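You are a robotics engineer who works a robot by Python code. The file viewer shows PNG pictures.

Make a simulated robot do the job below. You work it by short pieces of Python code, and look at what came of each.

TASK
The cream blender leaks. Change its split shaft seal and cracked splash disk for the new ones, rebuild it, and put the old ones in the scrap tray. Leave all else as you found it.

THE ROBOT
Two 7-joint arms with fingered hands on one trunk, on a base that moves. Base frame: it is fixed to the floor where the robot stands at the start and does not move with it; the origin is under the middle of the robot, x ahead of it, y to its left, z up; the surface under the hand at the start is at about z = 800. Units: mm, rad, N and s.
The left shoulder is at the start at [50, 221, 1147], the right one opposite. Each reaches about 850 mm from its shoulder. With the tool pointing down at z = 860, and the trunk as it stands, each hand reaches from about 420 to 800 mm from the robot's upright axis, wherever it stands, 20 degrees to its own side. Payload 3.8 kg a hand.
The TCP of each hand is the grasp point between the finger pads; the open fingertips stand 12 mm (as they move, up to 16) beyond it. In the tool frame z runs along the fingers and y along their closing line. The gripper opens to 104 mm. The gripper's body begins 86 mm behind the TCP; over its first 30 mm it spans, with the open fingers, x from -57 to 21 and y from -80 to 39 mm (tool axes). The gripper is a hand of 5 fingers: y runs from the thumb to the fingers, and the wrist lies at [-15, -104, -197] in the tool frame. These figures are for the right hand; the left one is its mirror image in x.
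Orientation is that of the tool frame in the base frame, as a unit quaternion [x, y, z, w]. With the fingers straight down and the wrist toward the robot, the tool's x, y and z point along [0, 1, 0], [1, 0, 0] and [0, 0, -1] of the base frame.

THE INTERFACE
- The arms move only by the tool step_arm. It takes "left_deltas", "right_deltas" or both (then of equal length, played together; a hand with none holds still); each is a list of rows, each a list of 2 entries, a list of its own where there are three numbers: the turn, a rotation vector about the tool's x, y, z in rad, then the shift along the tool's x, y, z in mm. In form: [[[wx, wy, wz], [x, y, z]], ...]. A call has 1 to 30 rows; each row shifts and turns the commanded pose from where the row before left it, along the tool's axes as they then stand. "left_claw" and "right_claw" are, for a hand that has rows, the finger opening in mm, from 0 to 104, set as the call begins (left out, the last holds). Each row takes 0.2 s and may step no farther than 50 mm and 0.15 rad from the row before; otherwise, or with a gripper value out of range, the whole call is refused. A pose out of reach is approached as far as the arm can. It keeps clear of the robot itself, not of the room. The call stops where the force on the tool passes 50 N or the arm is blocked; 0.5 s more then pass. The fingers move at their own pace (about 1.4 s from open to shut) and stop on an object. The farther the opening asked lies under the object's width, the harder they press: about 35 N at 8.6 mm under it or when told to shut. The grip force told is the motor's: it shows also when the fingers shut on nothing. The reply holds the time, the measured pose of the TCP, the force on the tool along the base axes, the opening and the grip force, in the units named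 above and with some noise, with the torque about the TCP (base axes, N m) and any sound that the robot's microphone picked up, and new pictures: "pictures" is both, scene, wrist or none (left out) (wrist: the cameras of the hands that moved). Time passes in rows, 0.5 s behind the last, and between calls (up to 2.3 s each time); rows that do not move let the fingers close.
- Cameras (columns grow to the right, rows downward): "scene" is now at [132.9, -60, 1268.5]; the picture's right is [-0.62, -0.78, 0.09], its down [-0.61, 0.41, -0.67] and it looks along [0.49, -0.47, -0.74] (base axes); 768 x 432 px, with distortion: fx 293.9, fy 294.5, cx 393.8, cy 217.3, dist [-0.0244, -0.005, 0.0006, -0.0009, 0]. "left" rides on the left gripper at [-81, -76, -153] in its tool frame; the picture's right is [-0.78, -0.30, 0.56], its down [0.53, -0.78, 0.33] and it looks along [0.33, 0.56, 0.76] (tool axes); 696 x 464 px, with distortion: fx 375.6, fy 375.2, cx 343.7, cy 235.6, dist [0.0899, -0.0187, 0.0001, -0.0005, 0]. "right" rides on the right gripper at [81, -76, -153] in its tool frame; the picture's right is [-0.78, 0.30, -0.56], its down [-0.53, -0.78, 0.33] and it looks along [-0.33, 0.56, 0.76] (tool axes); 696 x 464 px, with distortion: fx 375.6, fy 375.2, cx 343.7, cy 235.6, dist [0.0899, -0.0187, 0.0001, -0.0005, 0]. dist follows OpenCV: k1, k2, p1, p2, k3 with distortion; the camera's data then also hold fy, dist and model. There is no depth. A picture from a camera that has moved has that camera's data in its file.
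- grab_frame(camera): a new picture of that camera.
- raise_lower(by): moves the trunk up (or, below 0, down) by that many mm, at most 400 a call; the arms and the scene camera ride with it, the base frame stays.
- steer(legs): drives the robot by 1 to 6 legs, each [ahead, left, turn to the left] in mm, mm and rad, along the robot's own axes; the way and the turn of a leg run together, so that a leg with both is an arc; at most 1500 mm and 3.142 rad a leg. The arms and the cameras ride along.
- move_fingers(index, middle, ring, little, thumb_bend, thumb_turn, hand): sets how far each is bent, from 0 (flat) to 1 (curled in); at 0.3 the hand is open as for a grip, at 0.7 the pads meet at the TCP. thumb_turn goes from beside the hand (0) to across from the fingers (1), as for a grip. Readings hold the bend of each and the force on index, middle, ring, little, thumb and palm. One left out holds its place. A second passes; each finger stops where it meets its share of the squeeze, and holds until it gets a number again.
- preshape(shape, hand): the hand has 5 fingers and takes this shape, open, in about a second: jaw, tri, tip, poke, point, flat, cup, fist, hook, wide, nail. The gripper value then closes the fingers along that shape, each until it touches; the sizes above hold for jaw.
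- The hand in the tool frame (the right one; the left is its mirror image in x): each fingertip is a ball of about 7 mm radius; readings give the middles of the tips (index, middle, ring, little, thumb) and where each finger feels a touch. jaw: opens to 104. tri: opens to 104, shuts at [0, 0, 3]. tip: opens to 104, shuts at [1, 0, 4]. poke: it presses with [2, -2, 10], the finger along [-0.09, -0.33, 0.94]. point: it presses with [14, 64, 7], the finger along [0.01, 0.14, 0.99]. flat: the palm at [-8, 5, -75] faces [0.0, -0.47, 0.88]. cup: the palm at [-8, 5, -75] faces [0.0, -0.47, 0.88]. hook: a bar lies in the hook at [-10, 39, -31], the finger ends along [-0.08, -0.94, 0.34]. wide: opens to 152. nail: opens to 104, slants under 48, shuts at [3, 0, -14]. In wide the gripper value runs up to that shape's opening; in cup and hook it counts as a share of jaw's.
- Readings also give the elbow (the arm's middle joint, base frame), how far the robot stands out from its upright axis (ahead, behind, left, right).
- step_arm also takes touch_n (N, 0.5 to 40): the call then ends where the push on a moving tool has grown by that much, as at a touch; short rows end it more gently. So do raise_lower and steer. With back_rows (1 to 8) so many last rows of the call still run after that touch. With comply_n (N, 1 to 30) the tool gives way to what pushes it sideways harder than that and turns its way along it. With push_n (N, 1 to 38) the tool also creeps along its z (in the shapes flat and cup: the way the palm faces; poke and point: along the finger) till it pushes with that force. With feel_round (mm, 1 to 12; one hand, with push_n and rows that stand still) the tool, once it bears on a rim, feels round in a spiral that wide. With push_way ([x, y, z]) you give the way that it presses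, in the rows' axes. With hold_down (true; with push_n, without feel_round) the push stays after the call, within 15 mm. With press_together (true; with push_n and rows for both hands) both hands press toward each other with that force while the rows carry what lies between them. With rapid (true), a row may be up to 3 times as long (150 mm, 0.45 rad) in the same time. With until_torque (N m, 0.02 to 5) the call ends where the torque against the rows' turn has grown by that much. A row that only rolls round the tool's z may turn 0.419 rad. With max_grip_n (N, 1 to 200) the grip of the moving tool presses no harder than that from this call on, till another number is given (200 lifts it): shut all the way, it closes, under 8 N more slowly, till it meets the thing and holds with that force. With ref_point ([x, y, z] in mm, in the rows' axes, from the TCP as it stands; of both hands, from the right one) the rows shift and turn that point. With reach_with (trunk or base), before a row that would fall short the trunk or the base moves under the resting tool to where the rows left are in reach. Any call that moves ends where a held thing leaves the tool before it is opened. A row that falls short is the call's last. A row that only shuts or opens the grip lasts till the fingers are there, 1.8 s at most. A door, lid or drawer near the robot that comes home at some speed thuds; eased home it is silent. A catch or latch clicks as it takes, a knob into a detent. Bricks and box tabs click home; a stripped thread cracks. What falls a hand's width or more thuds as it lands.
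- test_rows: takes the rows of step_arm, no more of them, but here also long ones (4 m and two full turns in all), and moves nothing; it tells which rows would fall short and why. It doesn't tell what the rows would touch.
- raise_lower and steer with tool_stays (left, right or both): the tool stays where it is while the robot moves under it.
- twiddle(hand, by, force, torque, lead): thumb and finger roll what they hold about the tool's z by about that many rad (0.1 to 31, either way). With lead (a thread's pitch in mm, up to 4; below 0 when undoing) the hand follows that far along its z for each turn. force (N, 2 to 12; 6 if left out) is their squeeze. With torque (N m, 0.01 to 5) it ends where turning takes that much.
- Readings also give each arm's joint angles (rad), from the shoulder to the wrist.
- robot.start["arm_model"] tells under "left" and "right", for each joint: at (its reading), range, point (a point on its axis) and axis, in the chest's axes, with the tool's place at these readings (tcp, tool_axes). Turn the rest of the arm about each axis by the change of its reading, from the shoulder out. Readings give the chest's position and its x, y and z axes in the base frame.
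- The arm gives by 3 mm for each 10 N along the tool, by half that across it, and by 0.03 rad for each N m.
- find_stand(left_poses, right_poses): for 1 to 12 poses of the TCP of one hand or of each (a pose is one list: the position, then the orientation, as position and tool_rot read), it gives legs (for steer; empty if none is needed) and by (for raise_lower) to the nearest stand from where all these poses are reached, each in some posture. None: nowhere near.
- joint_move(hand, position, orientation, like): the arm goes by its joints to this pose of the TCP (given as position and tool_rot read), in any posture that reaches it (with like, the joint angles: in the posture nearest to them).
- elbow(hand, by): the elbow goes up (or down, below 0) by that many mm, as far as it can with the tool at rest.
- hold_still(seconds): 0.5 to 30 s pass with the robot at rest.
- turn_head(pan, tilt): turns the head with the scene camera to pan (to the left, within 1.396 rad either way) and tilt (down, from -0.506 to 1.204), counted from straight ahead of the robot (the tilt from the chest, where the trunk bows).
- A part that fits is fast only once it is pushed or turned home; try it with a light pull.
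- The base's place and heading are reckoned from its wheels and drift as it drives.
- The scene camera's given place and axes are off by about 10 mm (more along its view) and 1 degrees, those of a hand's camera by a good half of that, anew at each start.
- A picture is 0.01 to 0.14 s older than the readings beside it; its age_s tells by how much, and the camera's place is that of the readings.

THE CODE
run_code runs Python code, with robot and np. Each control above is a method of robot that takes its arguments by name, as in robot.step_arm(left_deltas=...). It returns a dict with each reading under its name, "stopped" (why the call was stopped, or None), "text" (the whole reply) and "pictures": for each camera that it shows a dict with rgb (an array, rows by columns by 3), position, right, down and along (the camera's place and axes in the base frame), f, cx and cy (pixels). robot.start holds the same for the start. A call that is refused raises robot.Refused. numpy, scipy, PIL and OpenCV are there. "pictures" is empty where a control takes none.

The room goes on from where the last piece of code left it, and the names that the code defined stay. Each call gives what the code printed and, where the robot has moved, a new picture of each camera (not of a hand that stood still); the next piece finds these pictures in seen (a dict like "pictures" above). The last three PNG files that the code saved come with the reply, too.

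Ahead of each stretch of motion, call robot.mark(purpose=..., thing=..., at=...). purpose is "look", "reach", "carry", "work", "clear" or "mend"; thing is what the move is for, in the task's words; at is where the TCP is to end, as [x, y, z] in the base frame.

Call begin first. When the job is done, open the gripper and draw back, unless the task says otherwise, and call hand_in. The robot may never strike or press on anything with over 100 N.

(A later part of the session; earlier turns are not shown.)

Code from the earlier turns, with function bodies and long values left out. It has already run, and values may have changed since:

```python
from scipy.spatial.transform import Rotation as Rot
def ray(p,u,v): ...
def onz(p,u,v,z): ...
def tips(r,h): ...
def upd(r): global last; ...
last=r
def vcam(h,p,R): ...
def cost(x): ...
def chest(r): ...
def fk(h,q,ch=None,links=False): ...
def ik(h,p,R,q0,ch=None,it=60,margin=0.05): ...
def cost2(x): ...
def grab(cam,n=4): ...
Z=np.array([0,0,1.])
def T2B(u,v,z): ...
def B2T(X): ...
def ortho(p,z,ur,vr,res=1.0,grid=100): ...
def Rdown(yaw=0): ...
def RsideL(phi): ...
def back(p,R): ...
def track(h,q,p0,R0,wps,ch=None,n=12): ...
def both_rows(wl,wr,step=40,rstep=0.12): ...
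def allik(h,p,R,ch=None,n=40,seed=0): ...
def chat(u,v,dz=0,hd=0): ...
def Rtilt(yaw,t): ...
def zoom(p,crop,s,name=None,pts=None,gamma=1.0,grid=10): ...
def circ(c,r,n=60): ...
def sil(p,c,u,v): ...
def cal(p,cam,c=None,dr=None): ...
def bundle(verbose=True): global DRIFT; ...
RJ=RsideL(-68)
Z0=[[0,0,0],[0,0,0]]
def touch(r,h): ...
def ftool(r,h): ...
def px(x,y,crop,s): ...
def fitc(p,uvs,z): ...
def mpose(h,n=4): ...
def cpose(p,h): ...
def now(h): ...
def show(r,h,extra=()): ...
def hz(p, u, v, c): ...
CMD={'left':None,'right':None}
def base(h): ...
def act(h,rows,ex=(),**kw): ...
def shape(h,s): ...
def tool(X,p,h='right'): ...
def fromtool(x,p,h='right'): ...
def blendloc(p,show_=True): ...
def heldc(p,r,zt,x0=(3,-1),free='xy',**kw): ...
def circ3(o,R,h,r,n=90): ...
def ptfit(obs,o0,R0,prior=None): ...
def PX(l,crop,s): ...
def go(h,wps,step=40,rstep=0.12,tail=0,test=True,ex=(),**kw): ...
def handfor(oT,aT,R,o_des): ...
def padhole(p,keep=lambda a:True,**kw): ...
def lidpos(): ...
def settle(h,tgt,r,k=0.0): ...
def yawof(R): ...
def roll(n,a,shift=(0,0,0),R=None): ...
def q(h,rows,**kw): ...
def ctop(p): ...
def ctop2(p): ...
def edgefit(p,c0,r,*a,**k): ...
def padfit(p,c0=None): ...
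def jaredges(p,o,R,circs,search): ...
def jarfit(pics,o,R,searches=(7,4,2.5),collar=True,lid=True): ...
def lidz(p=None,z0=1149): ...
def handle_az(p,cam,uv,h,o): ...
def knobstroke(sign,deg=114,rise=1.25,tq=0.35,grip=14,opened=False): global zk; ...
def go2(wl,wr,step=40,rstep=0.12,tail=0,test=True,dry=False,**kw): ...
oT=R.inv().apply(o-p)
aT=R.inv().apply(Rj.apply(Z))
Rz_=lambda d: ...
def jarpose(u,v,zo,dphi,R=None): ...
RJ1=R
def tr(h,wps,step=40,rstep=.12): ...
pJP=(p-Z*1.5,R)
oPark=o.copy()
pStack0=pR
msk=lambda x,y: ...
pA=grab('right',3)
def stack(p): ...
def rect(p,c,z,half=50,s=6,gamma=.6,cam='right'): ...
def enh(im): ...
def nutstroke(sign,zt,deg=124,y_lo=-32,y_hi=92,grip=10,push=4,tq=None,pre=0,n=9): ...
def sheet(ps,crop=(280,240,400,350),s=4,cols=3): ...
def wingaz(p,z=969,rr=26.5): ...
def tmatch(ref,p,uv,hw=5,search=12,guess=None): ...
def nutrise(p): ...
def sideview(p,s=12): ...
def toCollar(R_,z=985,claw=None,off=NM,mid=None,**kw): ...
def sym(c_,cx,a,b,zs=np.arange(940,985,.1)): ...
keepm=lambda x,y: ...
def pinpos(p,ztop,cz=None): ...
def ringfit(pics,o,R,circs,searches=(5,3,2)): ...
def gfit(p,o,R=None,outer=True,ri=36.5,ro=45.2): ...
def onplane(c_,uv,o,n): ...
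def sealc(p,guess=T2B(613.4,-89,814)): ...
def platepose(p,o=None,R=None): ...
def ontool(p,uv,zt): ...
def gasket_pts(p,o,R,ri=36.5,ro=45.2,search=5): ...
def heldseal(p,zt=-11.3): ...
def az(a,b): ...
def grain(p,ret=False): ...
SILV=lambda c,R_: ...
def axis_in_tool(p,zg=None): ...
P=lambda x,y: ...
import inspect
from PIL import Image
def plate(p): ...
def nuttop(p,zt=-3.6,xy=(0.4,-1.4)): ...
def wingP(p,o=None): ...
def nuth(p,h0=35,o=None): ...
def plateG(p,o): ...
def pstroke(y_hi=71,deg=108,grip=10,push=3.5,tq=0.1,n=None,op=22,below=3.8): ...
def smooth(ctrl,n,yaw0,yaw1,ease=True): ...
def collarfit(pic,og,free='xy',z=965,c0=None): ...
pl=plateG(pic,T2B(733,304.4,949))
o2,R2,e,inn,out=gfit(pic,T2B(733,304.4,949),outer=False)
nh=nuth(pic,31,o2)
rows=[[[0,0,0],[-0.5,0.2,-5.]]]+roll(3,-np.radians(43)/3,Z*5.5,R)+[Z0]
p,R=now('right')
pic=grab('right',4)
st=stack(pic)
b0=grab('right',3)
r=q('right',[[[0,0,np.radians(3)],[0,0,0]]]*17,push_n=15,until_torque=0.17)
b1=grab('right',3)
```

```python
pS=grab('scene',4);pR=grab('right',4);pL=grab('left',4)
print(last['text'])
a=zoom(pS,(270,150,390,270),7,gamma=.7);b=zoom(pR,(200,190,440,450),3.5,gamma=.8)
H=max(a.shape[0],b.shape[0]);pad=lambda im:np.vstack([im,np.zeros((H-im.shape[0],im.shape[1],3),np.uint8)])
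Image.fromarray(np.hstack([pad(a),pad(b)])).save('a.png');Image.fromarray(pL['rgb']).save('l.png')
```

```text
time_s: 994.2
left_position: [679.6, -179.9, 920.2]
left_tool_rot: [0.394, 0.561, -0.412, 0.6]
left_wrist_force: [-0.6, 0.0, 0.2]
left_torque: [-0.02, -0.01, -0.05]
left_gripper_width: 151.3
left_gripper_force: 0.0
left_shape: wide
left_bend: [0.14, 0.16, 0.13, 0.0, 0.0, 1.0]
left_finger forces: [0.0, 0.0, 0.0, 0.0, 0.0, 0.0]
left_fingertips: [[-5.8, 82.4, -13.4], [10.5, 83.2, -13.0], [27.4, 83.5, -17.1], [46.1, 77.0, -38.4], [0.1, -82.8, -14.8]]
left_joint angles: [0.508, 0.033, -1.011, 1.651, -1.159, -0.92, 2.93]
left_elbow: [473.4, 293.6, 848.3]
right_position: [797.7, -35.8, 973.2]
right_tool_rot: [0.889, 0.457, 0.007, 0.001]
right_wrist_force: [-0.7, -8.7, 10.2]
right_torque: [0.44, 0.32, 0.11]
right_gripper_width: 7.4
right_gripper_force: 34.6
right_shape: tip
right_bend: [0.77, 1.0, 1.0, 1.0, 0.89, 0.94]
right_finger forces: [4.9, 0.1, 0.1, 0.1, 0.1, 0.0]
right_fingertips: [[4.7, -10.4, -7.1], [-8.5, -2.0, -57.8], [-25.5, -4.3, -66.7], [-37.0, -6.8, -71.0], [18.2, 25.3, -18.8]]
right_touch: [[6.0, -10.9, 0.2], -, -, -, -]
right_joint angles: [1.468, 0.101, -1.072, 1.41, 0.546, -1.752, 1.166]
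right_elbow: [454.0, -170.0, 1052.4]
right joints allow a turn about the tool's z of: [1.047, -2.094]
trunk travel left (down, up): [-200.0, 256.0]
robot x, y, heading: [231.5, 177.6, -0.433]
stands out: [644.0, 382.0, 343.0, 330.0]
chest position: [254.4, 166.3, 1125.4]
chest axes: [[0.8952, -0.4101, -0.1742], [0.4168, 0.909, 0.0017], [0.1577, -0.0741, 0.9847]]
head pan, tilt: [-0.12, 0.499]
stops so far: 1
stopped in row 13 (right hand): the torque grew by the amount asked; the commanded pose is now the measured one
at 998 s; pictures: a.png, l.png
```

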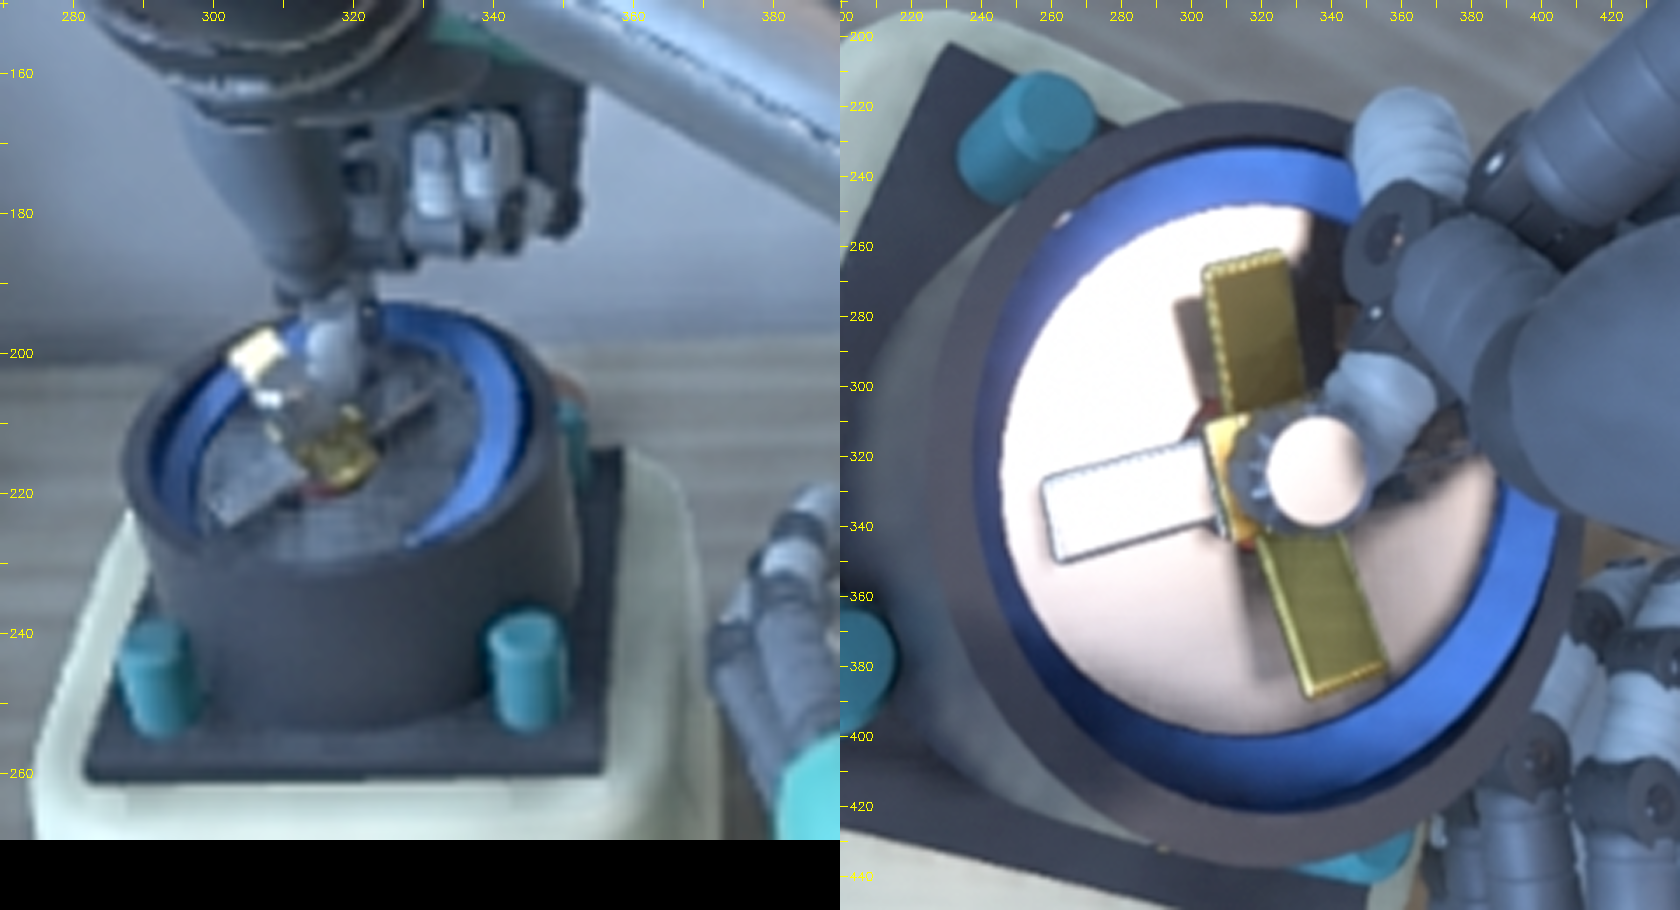

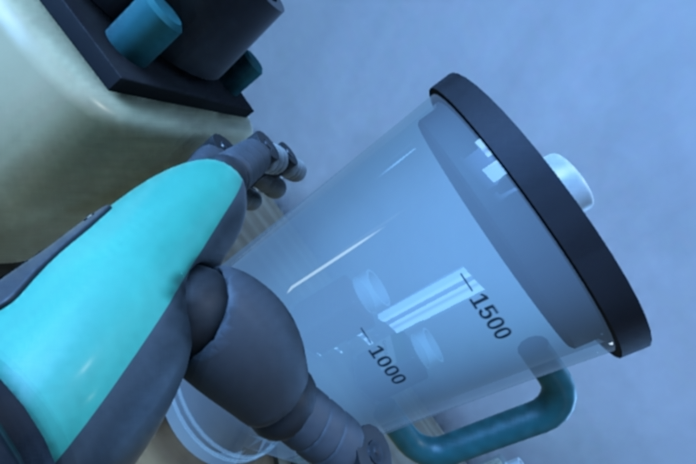

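```python
r=upd(robot.hold_still(seconds=0.5));show(r,'right',['fingertips','finger forces','bend']);print(touch(r,'right'),ftool(r,'right'))
print(B2T(tips(r,'right')).round(1))
pR=grab('right',4);c_=cal(pR,'right')
o_=T2B(730,306,956);best=None
R0=Rot.from_rotvec(np.cross(Z,T2B(-.55,.83,0))*np.radians(15))
c,rr,e,n=edgefit(c_,T2B(733,304,965),52,'xy',search=5,n=200,mask=lambda x,y:x>345 and 200<y<345);print('collar',B2T(c),e,n)
inn=[px(x-840,y,(200,190),3.5) for x,y in [(1270,204),(1150,235),(1060,310),(1010,410),(1003,490),(1030,600),(1100,690),(1240,735),(1350,715),(1440,650),(1490,550),(1500,490)]]
o2,R2,e=ptfit([(c_,0,36.5,inn)],o_,R0);print(B2T(o2),B2T(R2.apply(Z)),e)
```

```text
t 1000.7 stopped: None | T [738.5 298.9 974.2] F [ 7.8 -7.7 10.3] M [0.16 0.2  0.01] w 7.3 g 34.6 fingertips=[[5.1, -11.8, -7.3], [-8.6, -2.0, -59.0], [-25.5, -4.3, -66.7], [-35.9, -6.0, -70.8], [17.3, 26.3, -15.9]] finger forces=[22.1, 0.0, 0.0, 0.0, 0.0, 0.0] bend=[0.78, 1.0, 1.0, 1.0, 0.95, 1.0]
   > stops so far: 1
['right_touch: [[5.2, -12.9, -4.8], -, -, -, -]'] (array([ -5.8,   9.2, -10.3]), array([ 0.23,  0.12, -0.01]))
[[ 727.2  306.5  983.2]
 [ 733.8  290.4 1034.8]
 [ 728.2  274.2 1042.2]
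 [ 724.5  264.3 1046.1]
 [ 766.9  311.   992.2]]
collar [728.96 304.75 965.  ] 0.6651968830706481 55
[726.63 307.18 962.28] [-0.24  0.21  0.95] 0.4465635464281439
at 1001 s; pictures: scene
```

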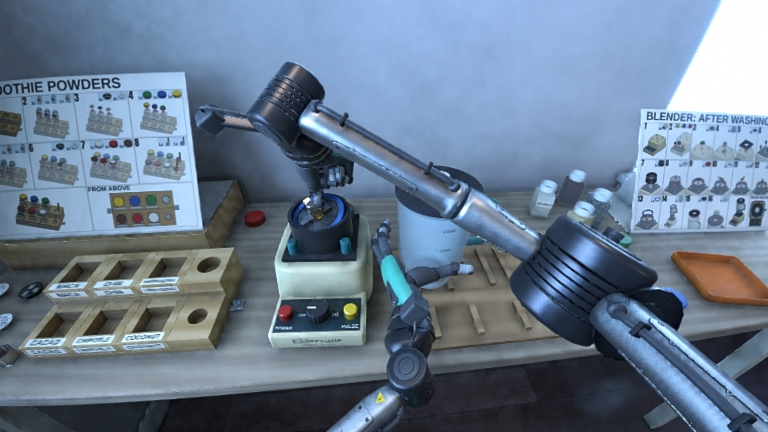

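```python
robot.mark(purpose='mend',thing='blade plate tilted in the collar',at=list(map(float,T2B(738,299,1005))))
r=upd(robot.move_fingers(index=0.66,hand='right'));CMD['right']=None;show(r,'right',['fingertips','finger forces','bend']);print(touch(r,'right'))
pS=grab('scene',3);pR=grab('right',3)
a=zoom(pS,(270,150,390,270),7,gamma=.7);b=zoom(pR,(200,190,440,450),3.5,gamma=.8)
H=max(a.shape[0],b.shape[0]);Image.fromarray(np.hstack([pad(a),pad(b)])).save('a.png')
```

```text
t 1002.7 stopped: None | T [733.8 304.8 970.9] F [-0.1 -0.4  3. ] M [-0.03 -0.    0.01] w 12.9 g 1.6 fingertips=[[-0.1, 11.8, 6.7], [-8.6, -2.0, -59.0], [-25.5, -4.3, -66.7], [-35.9, -6.0, -70.8], [12.3, 26.5, -15.3]] finger forces=[2.8, 0.1, 0.0, 0.0, 0.0, 0.1] bend=[0.62, 1.0, 1.0, 1.0, 0.95, 1.0]
   > stops so far: 1
['right_touch: [[-0.2, 11.4, 9.7], -, -, -, -]']
at 1003 s; pictures: scene, right, a.png
```

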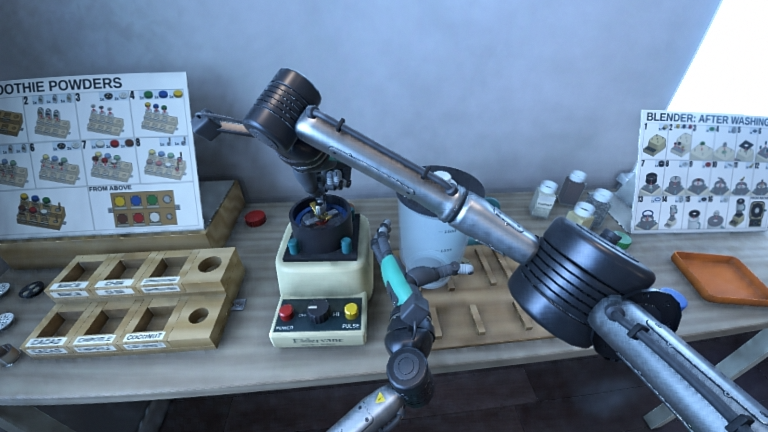

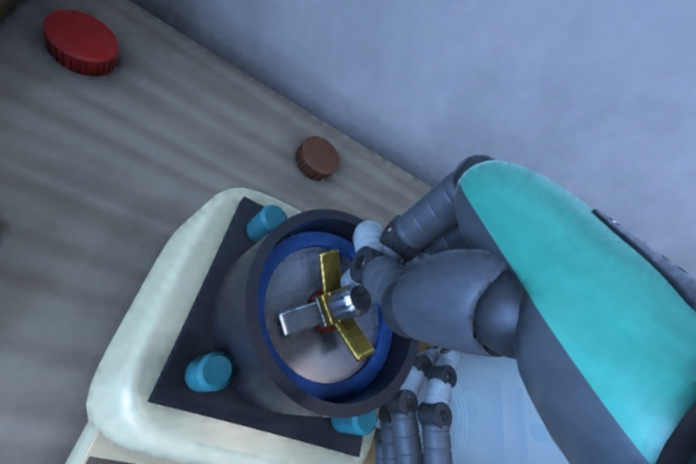

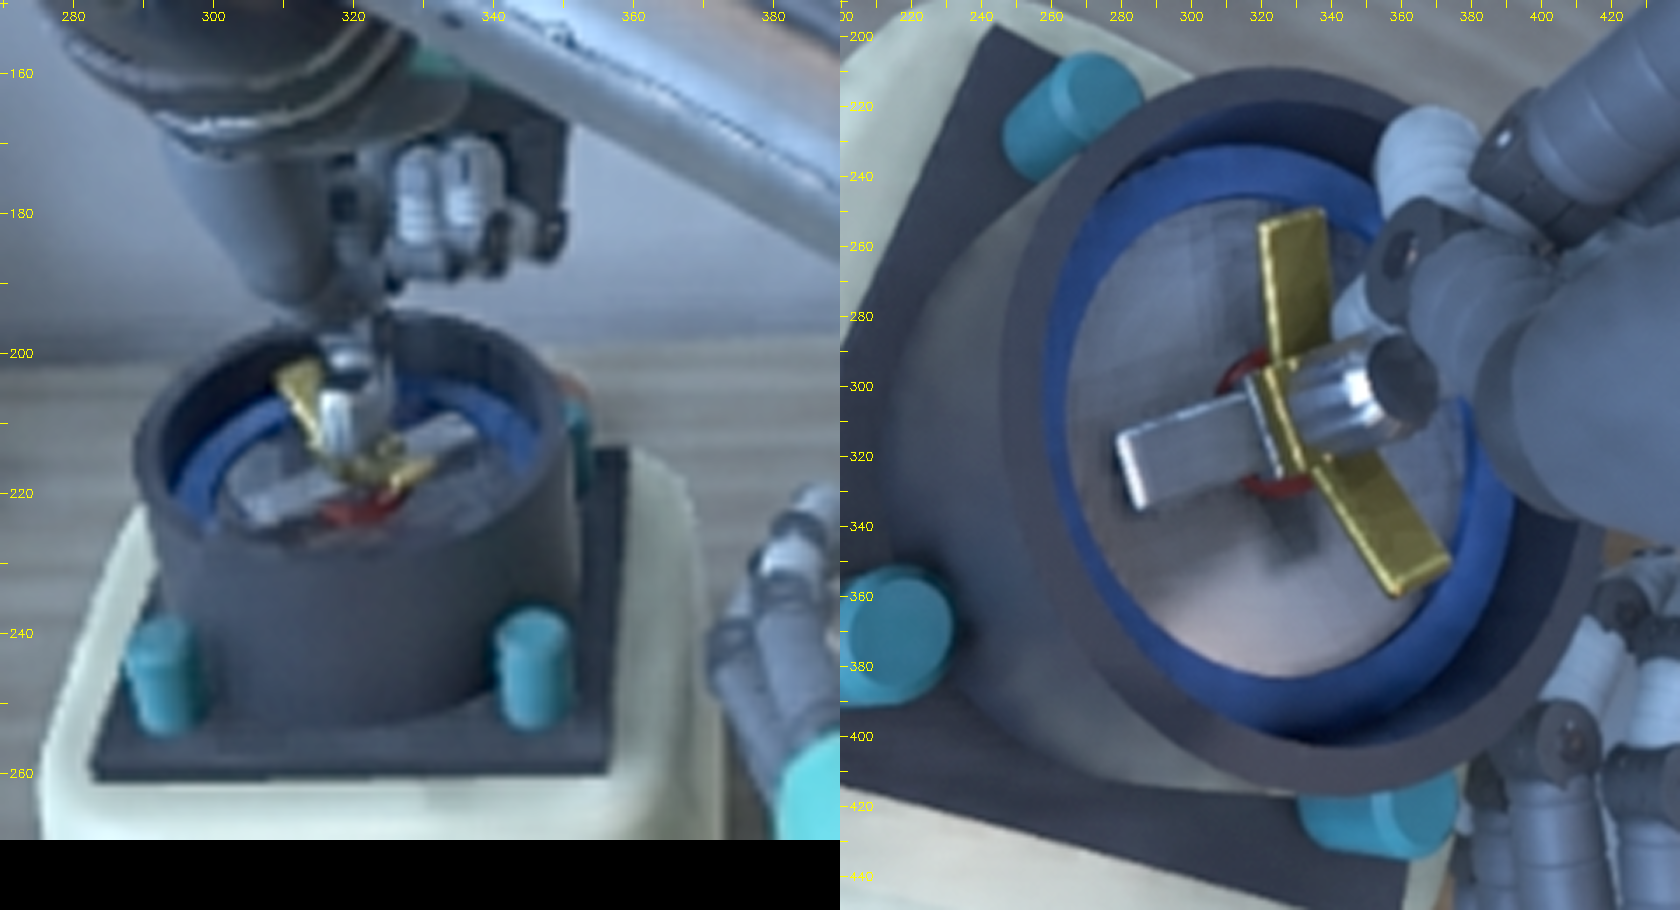

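```python
robot.mark(purpose='clear',thing='cap nut',at=list(map(float,T2B(733,304,1008))))
r=act('right',[[[0,0,0],[0,0.5,-5]],[[0,0,0],[0,0.5,-8]],[[0,0,0],[0,0,-12]],[[0,0,0],[0,0,-12]],Z0],ex=['fingertips','finger forces'])
pR=grab('right',5);pS=grab('scene',4);picSeated=pR
st=stack(pR);print(st[1:],B2T(st[0]))
o2,R2,e,inn,out=gfit(pR,T2B(733,304,949),outer=False);print(B2T(o2),B2T(R2.apply(Z)),e,len(inn),nuth(pR,31,o2))
o2,R2,e,inn,out=gfit(pStack0,T2B(733,304,949),outer=False);print(B2T(o2),B2T(R2.apply(Z)),e,len(inn),nuth(pStack0,31,o2),B2T(stack(pStack0)[0]))
sheet([pR,pStack0],crop=(200,210,400,410),s=4,cols=2)
```

```text
t 1004.1 stopped: None | T [ 737.   304.3 1006.2] F [0.  0.2 0.4] M [-0.04  0.    0.  ] w 14.1 g 0.1 fingertips=[[4.7, 8.4, 2.3], [-8.6, -2.0, -59.0], [-25.5, -4.3, -66.7], [-35.9, -6.0, -70.8], [13.5, 26.7, -17.1]] finger forces=[0.0, 0.1, 0.0, 0.0, 0.0, 0.0]
   > stops so far: 1
(array([ 0.8, -3.5, 41.1]), 0.18, 111) [733.89 305.96 965.12]
[727.27 310.49 962.29] [ 0.03 -0.09  1.  ] 0.7915210632998269 39 (np.float64(28.39), 1.35, 28, array([321.7, 316.1]))
[731.08 303.43 950.2 ] [-0.02  0.    1.  ] 0.5916251965210736 57 (np.float64(30.14), 0.11, 31, array([323.5, 305.2])) [730.48 303.87 965.27]
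at 1004 s; pictures: scene, right, a.png
```

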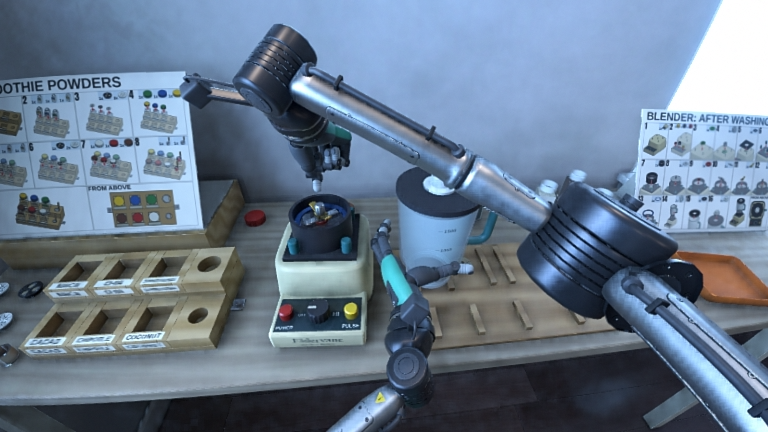

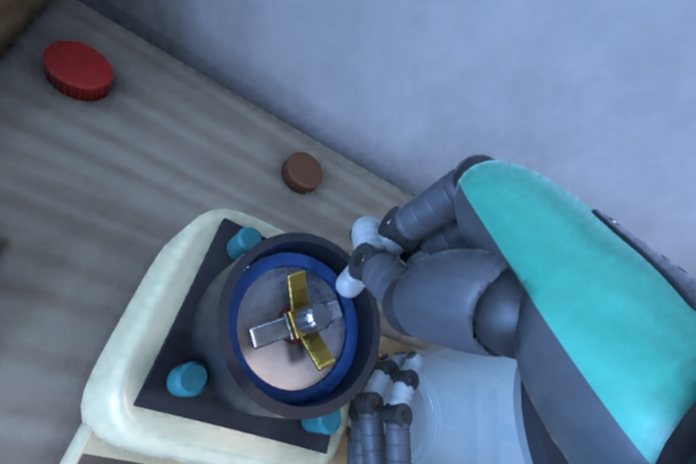

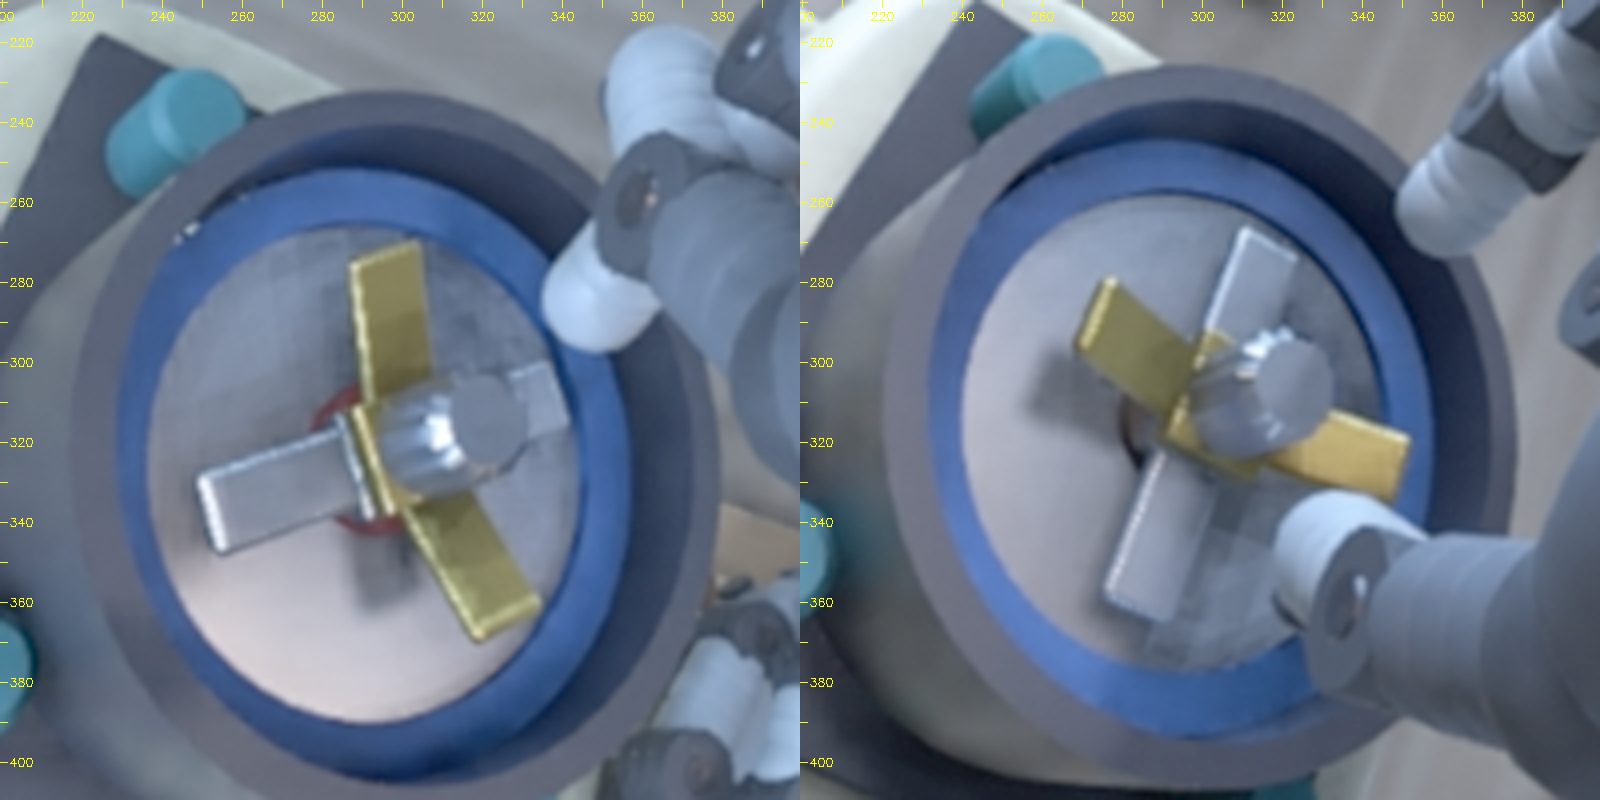

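```python
def innerfit(p,pts):
    c_=cal(p,'right');o,R,e=ptfit([(c_,0,36.5,pts)],T2B(733,304,949),Rot.identity())
    n_=R.apply(Z)
    c,rr,e2,n=edgefit(c_,o,36.5,'xyz',search=2.5,n=200,normal=n_,mask=lambda x,y:x>335 and 270<y<300,dbg=(D:=[]))
    o,R,e=ptfit([(c_,0,36.5,D[0][0])],c,R)
    return o,R,e,len(D[0][0])
ptsN=[px(x,y,(200,210),4) for x,y in [(360,226),(250,245),(185,330),(152,420),(150,510),(190,610),(270,695),(370,722),(460,700),(540,625),(578,520),(578,440),(470,255)]]
ptsO=[px(x-800,y,(200,210),4) for x,y in [(1170,191),(1070,208),(1000,280),(966,370),(965,450),(1000,560),(1080,645),(1170,674),(1260,655),(1385,440),(1370,340),(1300,235)]]
for p_,pts in ((picSeated,ptsN),(pStack0,ptsO)):
    o,R,e,n=innerfit(p_,pts);s=stack(p_)[0];print(B2T(o).round(1),B2T(R.apply(Z)).round(3),round(e,2),n,'rel collar',B2T(o-s).round(1),nuth(p_,31,o))
```

```text
[732.5 305.9 947.7] [ 0.01 -0.05  1.  ] 0.32 188 rel collar [ -1.4  -0.  -17.4] (np.float64(32.65), 0.0, 32, array([321.8, 314.7]))
[730.9 303.6 949.1] [ 0.04 -0.02  1.  ] 0.31 141 rel collar [  0.5  -0.2 -16.2] (np.float64(31.3), 0.31, 34, array([323.6, 305.1]))
at 1004 s; pictures: none, as the robot has not moved
```

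```python
ims=[zoom(picSeated,(260,255,360,380),7,gamma=.7),zoom(pStack0,(260,255,360,380),7,gamma=.7)]
Image.fromarray(np.hstack(ims)).save('a.png')
```

```text
at 1004 s; pictures: a.png
```

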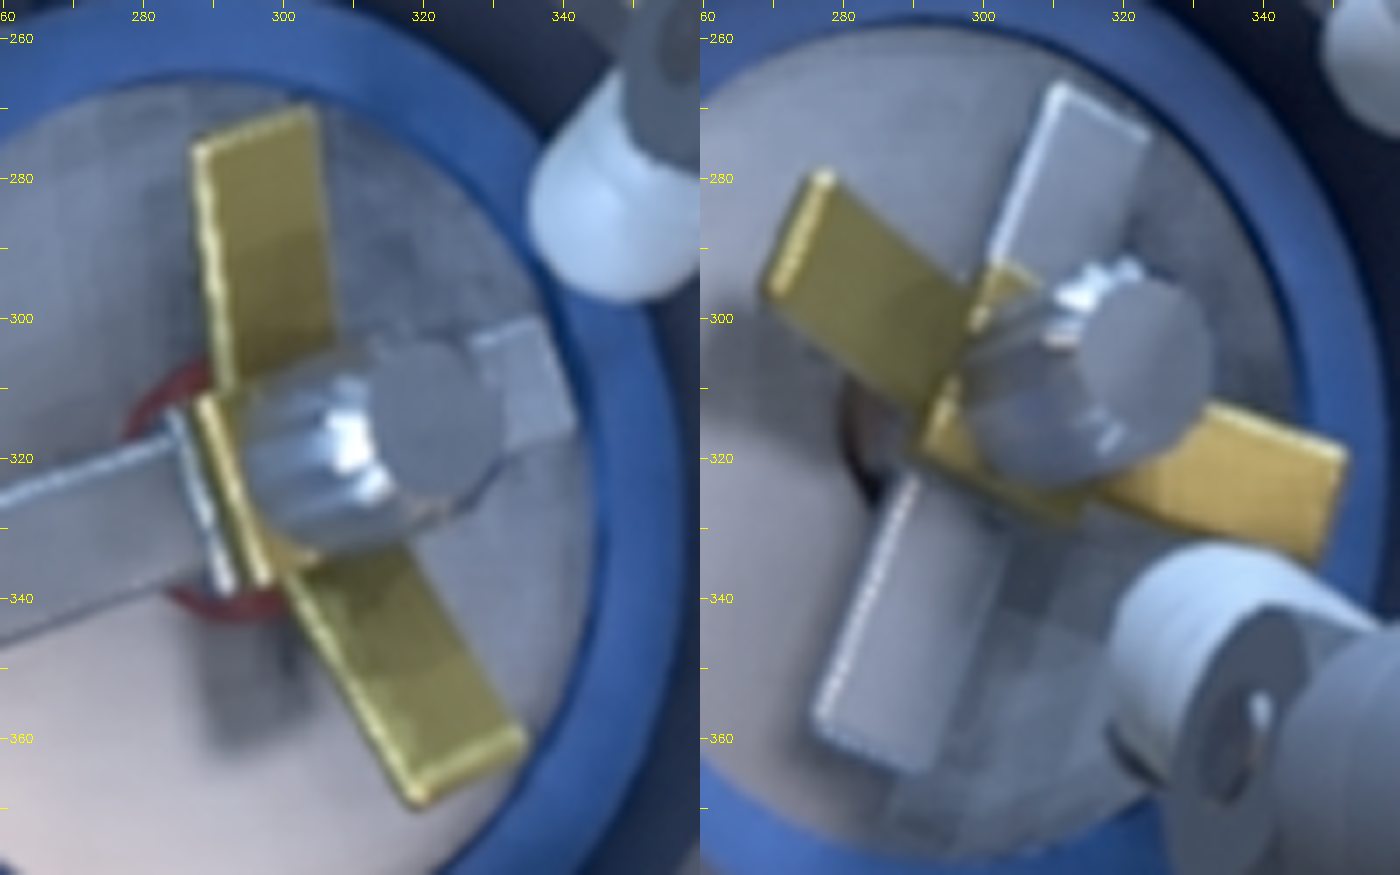

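```python
def overtips(p,cs,nt,z=971):
    c_=cal(p,'right');P=np.array([onz(c_,*c,z) for c in cs]);o=P.mean(0)
    a,d=ray(c_,*nt);A=np.c_[d,-Z];s=np.linalg.lstsq(A,o-a,rcond=None)[0]
    return B2T(o).round(1),round(s[1],2),round(float(np.linalg.norm(A@s-(o-a))),2),az(P[:2].mean(0),P[2:].mean(0))
cr=(260,255)
print(overtips(picSeated,[px(x,y,cr,7) for x,y in [(203,147),(315,105),(422,797),(526,738)]],px(437,421,cr,7)))
print(overtips(pStack0,[px(x-700,y,cr,7) for x,y in [(829,174),(780,293),(1347,452),(1320,565)]],px(1147-700,356,cr,7)))
```

```text
(array([732.3, 307.1, 971. ]), np.float64(11.2), 0.49, (-145.6, 53.1))
(array([730.3, 302.9, 971. ]), np.float64(10.56), 0.27, (0.5, 52.8))
at 1004 s; pictures: none, as the robot has not moved
```

```python
print(type(pJP),len(pJP))
try: print(B2T(pJP[0]),B2T(pJP[1].apply(np.eye(3))).round(3))
except Exception as e: print(e,pJP)
print('oPark',B2T(oPark),'oT',oT,'aT',aT)
print('RJ1',B2T(RJ1.apply(np.eye(3))).round(3));print('RJ',B2T(RJ.apply(np.eye(3))).round(3))
pl_,Rl_=now('left');print('left now',B2T(pl_),B2T(Rl_.apply(np.eye(3))).round(3))
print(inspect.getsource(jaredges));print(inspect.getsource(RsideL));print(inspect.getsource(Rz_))
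pL=grab('left',4);pS=grab('scene',4)
o,R,e=jarfit([(pL,'left'),(pS,'scene')],oPark,Rot.identity(),collar=False);print(B2T(o),B2T(R.apply(Z)),e)
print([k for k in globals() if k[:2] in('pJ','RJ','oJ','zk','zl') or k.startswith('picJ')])
```

```text
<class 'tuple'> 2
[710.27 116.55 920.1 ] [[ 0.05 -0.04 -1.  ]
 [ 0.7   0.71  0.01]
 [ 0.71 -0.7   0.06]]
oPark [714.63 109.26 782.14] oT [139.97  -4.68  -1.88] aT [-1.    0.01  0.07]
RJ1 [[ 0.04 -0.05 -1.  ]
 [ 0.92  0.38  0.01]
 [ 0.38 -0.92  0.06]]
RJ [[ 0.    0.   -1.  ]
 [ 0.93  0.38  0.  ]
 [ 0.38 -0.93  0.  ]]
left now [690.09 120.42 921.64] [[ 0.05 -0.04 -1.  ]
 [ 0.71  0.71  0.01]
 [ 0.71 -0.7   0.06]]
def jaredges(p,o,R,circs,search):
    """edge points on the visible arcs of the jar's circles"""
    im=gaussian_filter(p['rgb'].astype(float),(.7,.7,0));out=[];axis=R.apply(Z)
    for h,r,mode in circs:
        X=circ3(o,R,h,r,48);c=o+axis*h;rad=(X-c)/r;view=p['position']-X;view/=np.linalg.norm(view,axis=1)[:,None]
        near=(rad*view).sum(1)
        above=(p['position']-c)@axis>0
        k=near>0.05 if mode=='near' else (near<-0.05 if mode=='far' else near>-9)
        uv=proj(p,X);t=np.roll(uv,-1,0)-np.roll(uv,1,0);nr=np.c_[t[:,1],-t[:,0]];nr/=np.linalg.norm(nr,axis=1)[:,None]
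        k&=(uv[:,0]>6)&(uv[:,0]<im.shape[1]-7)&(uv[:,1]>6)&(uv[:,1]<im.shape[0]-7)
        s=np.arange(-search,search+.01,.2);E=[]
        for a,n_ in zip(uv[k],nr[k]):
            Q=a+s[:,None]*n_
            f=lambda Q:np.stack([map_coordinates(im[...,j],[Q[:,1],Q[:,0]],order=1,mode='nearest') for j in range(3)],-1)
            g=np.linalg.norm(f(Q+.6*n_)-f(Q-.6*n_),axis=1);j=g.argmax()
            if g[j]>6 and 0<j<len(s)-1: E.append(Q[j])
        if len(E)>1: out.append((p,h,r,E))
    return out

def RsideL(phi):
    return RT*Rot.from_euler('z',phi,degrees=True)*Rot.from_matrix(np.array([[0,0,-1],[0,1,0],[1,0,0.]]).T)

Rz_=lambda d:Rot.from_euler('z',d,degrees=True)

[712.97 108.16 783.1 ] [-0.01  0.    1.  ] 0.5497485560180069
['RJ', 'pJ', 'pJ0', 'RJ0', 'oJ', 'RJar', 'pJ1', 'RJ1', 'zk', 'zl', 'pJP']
at 1004 s; pictures: none, as the robot has not moved
```

```python
CMD['left']=None;CMD['right']=None
WAIT=T2B(733,304,1098);RW=Rdown(86)
pg=T2B(709.7,116.0,920.5);Rg=pJP[1]
go2([(pg,Rg)],[(T2B(735,304,1040),Rdown(20)),(WAIT,RW)],step=(4,25),rstep=.13,dry=True)
```

```text
rows 6 14
every row is in reach
left fingertips at the last pose, as now bent (base frame): [[765.0, -147.0, 926.0], [767.0, -149.0, 909.0], [766.0, -146.0, 893.0], [754.0, -129.0, 872.0], [611.0, -204.0, 919.0]]
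right fingertips at the last pose, as now bent (base frame): [[791.0, -19.0, 1097.0], [797.0, -34.0, 1159.0], [811.0, -43.0, 1166.0], [820.0, -50.0, 1171.0], [792.0, 2.0, 1117.0]]
at 1004 s; pictures: scene
```

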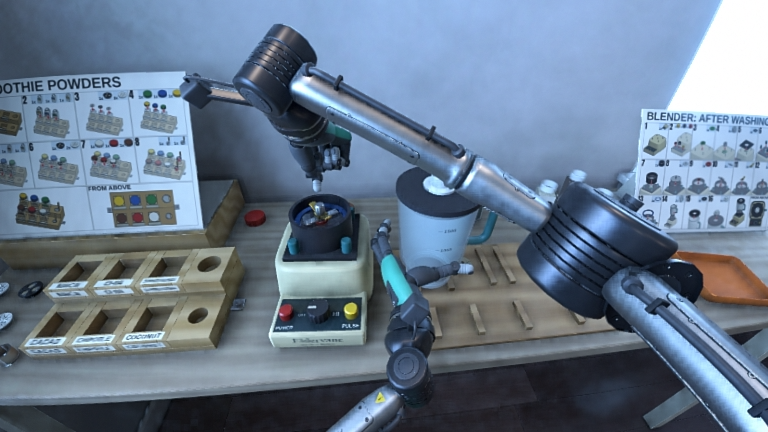

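```python
shape('right','tri')
robot.mark(purpose='reach',thing='jar',at=list(map(float,pg)))
r=go2([(pg,Rg)],[(T2B(735,304,1040),Rdown(20)),(WAIT,RW)],step=(2.5,25),rstep=.13,tail=1,right_claw=48,left_claw=152)
print(r['left_finger forces'],touch(r,'left'))
pL=grab('left',4);pS=grab('scene',4);pR=grab('right',5);picWait=pR
o,R,e=jarfit([(pL,'left'),(pS,'scene')],T2B(713,108.2,783),Rot.identity(),collar=False);print(B2T(o),B2T(R.apply(Z)),e,'in tool',tool(o,pL,'left').round(1))
print(stack(pR)[1:],B2T(stack(pR)[0]))
sheet([pR],crop=(150,240,330,420),s=5,cols=1)
```

```text
t 1005.0 stopped: None | T [ 736.9  304.3 1006.2] F [-0.4  0.2 -0.2] M [0.01 0.03 0.02] w 97.4 g 0.0 fingertips=[[9.4, 55.5, 3.6], [-9.3, 55.0, 5.2], [-25.1, -6.4, -56.3], [-36.2, -8.8, -63.0], [0.0, -55.0, 3.1]]
   > stops so far: 1
rows 9 14
t 1008.9 stopped: None | T [709.8 116.7 920. ] F [-1.8  0.6  0.3] M [-0.02  0.02 -0.04] w 151.1 g 0.1 
   > stops so far: 1
t 1008.9 stopped: None | T [ 732.6  304.3 1098.4] F [-0.   0.5  1. ] M [0.01 0.03 0.01] w 47.5 g 0.0 
   > stops so far: 1
[0.0, 0.1, 0.1, 0.0, 1.6, 0.0] ['left_touch: [-, -, -, -, [1.2, -51.0, -31.6]]']
[713.2  108.94 783.13] [-0.01 -0.    1.  ] 0.5541344186555219 in tool [137.   -4.2  -0.4]
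(array([ -2.2,   2. , 133.3]), 0.17, 149) [735.19 306.15 965.15]
at 1009 s; pictures: scene, right, left, a.png
```

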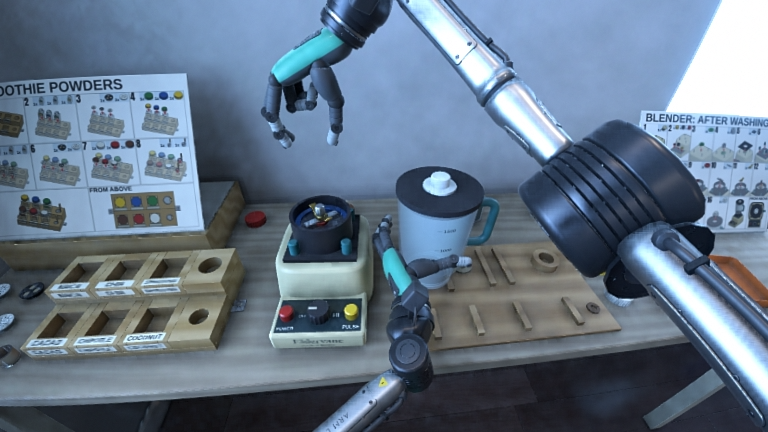

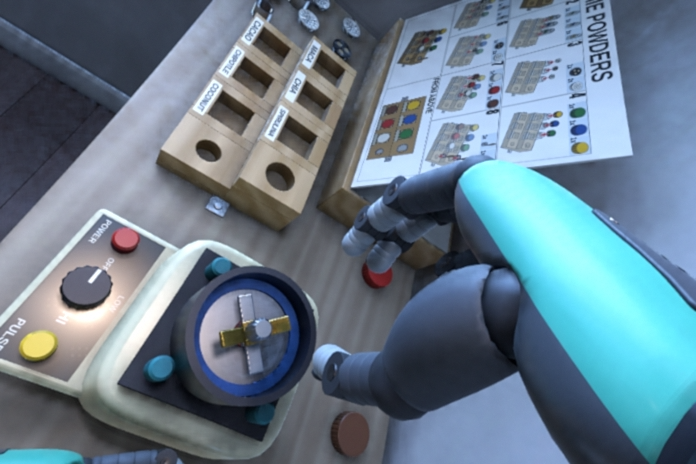

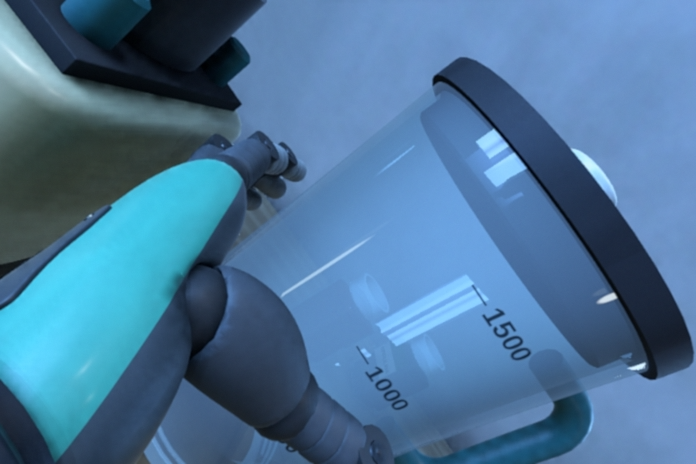

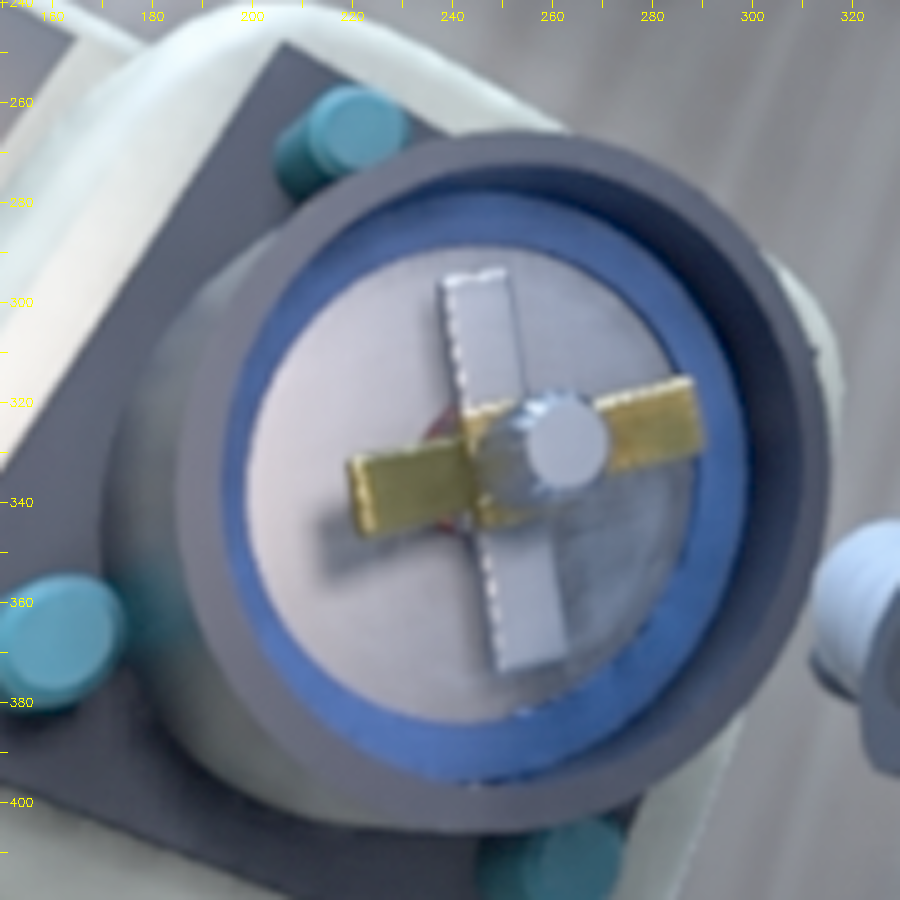

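```python
obs=[];ref=None
for p_,zg in ((picSeated,948),(picWait,948)):
    c_=cal(p_,'right');s=stack(p_)[0]
    ref=s if ref is None else ref
    c_=dict(c_);c_['position']=c_['position']+(ref-s)
    D=[];c,rr,e,n=edgefit(c_,ref-Z*16.5,36.5,'xy',search=3,n=200,mask=(lambda x,y:x>335 and 270<y<300) if p_ is picSeated else None,dbg=D)
    obs.append((c_,0,36.5,D[0][0]));print(B2T(c-ref).round(1),e,n)
o,R,e=ptfit(obs,ref-Z*16.5,Rot.identity());print('plate rel collar',B2T(o-ref).round(1),B2T(R.apply(Z)).round(3),e)
c_=cal(picWait,'right')
print(overtips(picWait,[px(x,y,(150,240),5) for x,y in [(354,460),(368,533),(692,378),(704,452)]],px(567,443,(150,240),5)))
```

```text
[ -1.4  -0.3 -16.5] 0.3592323136472916 90
[ -1.6  -1.2 -16.5] 0.35491387668491986 122
plate rel collar [ -1.   -0.8 -18.7] [-0.01 -0.01  1.  ] 0.4664107370204884
(array([733.3, 305. , 971. ]), np.float64(10.56), 0.08, (34.2, 53.7))
at 1009 s; pictures: none, as the robot has not moved
```

```python
r=act('left',[Z0]*7,claw=90,max_grip_n=30,ex=['finger forces'])
print(touch(r,'left'))
pL=grab('left',4);pS=grab('scene',4)
o,R,e=jarfit([(pL,'left'),(pS,'scene')],T2B(713,108.2,783),Rot.identity(),collar=False);print(B2T(o),B2T(R.apply(Z)),e,'in tool',tool(o,pL,'left').round(1))
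```

```text
t 1011.2 stopped: None | T [711.2 117.6 919. ] F [-0.2  0.8  0.2] M [ 0.08 -0.13  0.06] w 107.2 g 30.2 finger forces=[22.6, 12.2, 5.5, 0.1, 39.4, 0.0]
   > stops so far: 1
['left_touch: [[-7.2, 49.8, -14.3], [10.8, 55.4, 4.1], [26.8, 53.0, 1.2], -, [-1.9, -63.6, -12.6]]']
[714.38 106.43 783.34] [ 0.01 -0.02  1.  ] 0.7578983788239666 in tool [135.9  -7.6   1.3]
at 1011 s; pictures: scene, left
```

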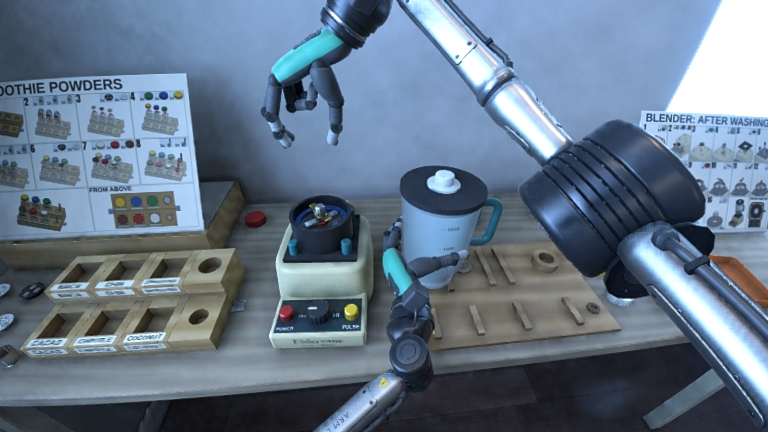

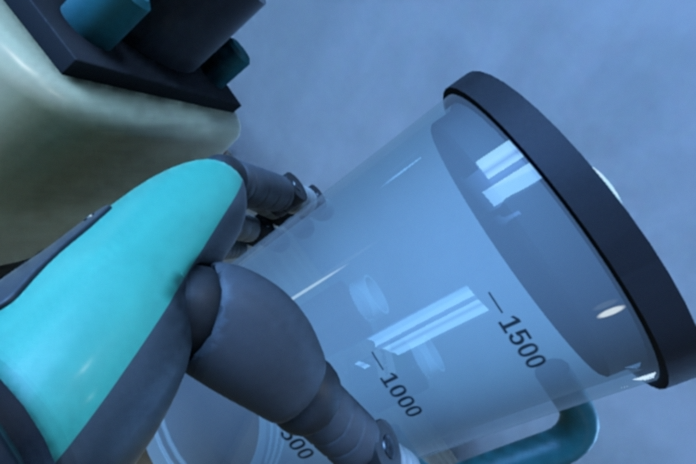

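```python
robot.mark(purpose='carry',thing='jar',at=list(map(float,T2B(726,310,1060))))
CMD['left']=None;p0,R0=now('left')
r=go('left',[(p0+Z*4,R0),(p0+Z*25,R0)],step=6,tail=3,ex=['finger forces','fingertips'])
print(touch(r,'left'))
pL=grab('left',4);pS=grab('scene',4)
o,R,e=jarfit([(pL,'left'),(pS,'scene')],T2B(714.4,106.4,807),R,collar=False);Rh=cpose(pL,'left')[1]
print(B2T(o),B2T(R.apply(Z)),e,'in tool',tool(o,pL,'left').round(1),Rh.inv().apply(R.apply(Z)).round(3))
cs=cal(pS,'scene');cl=cal(pL,'left')
pts=np.vstack([circ3(o,R,236,70),circ3(o,R,226,70),circ3(o,R,38,46)])
a=zoom(cs,(380,140,520,310),5,pts=pts,gamma=.8);b=zoom(cl,(120,0,696,464),1.6,pts=pts,gamma=.8,grid=0)
H=max(a.shape[0],b.shape[0]);Image.fromarray(np.hstack([pad(a),pad(b)])).save('a.png')
```

```text
t 1013.8 stopped: None | T [710.9 116.7 942.7] F [-0.1  0.  -4.4] M [ 0.13 -0.   -0.02] w 106.4 g 30.0 finger forces=[25.5, 14.3, 7.1, 0.0, 48.0, 0.0] fingertips=[[-6.2, 60.0, 2.3], [11.4, 59.9, 4.5], [28.3, 59.3, 1.6], [41.9, 57.8, -19.5], [-0.8, -71.0, -3.3]]
   > stops so far: 1
['left_touch: [[-7.0, 51.7, -13.7], [11.2, 56.0, 3.8], [28.4, 54.2, 1.0], -, [-0.7, -62.6, -12.8]]']
[713.03 106.5  806.71] [ 0.03 -0.03  1.  ] 0.8510831048042853 in tool [136.2  -7.    0.9] [-0.99  0.01  0.1 ]
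at 1014 s; pictures: scene, left, a.png
```

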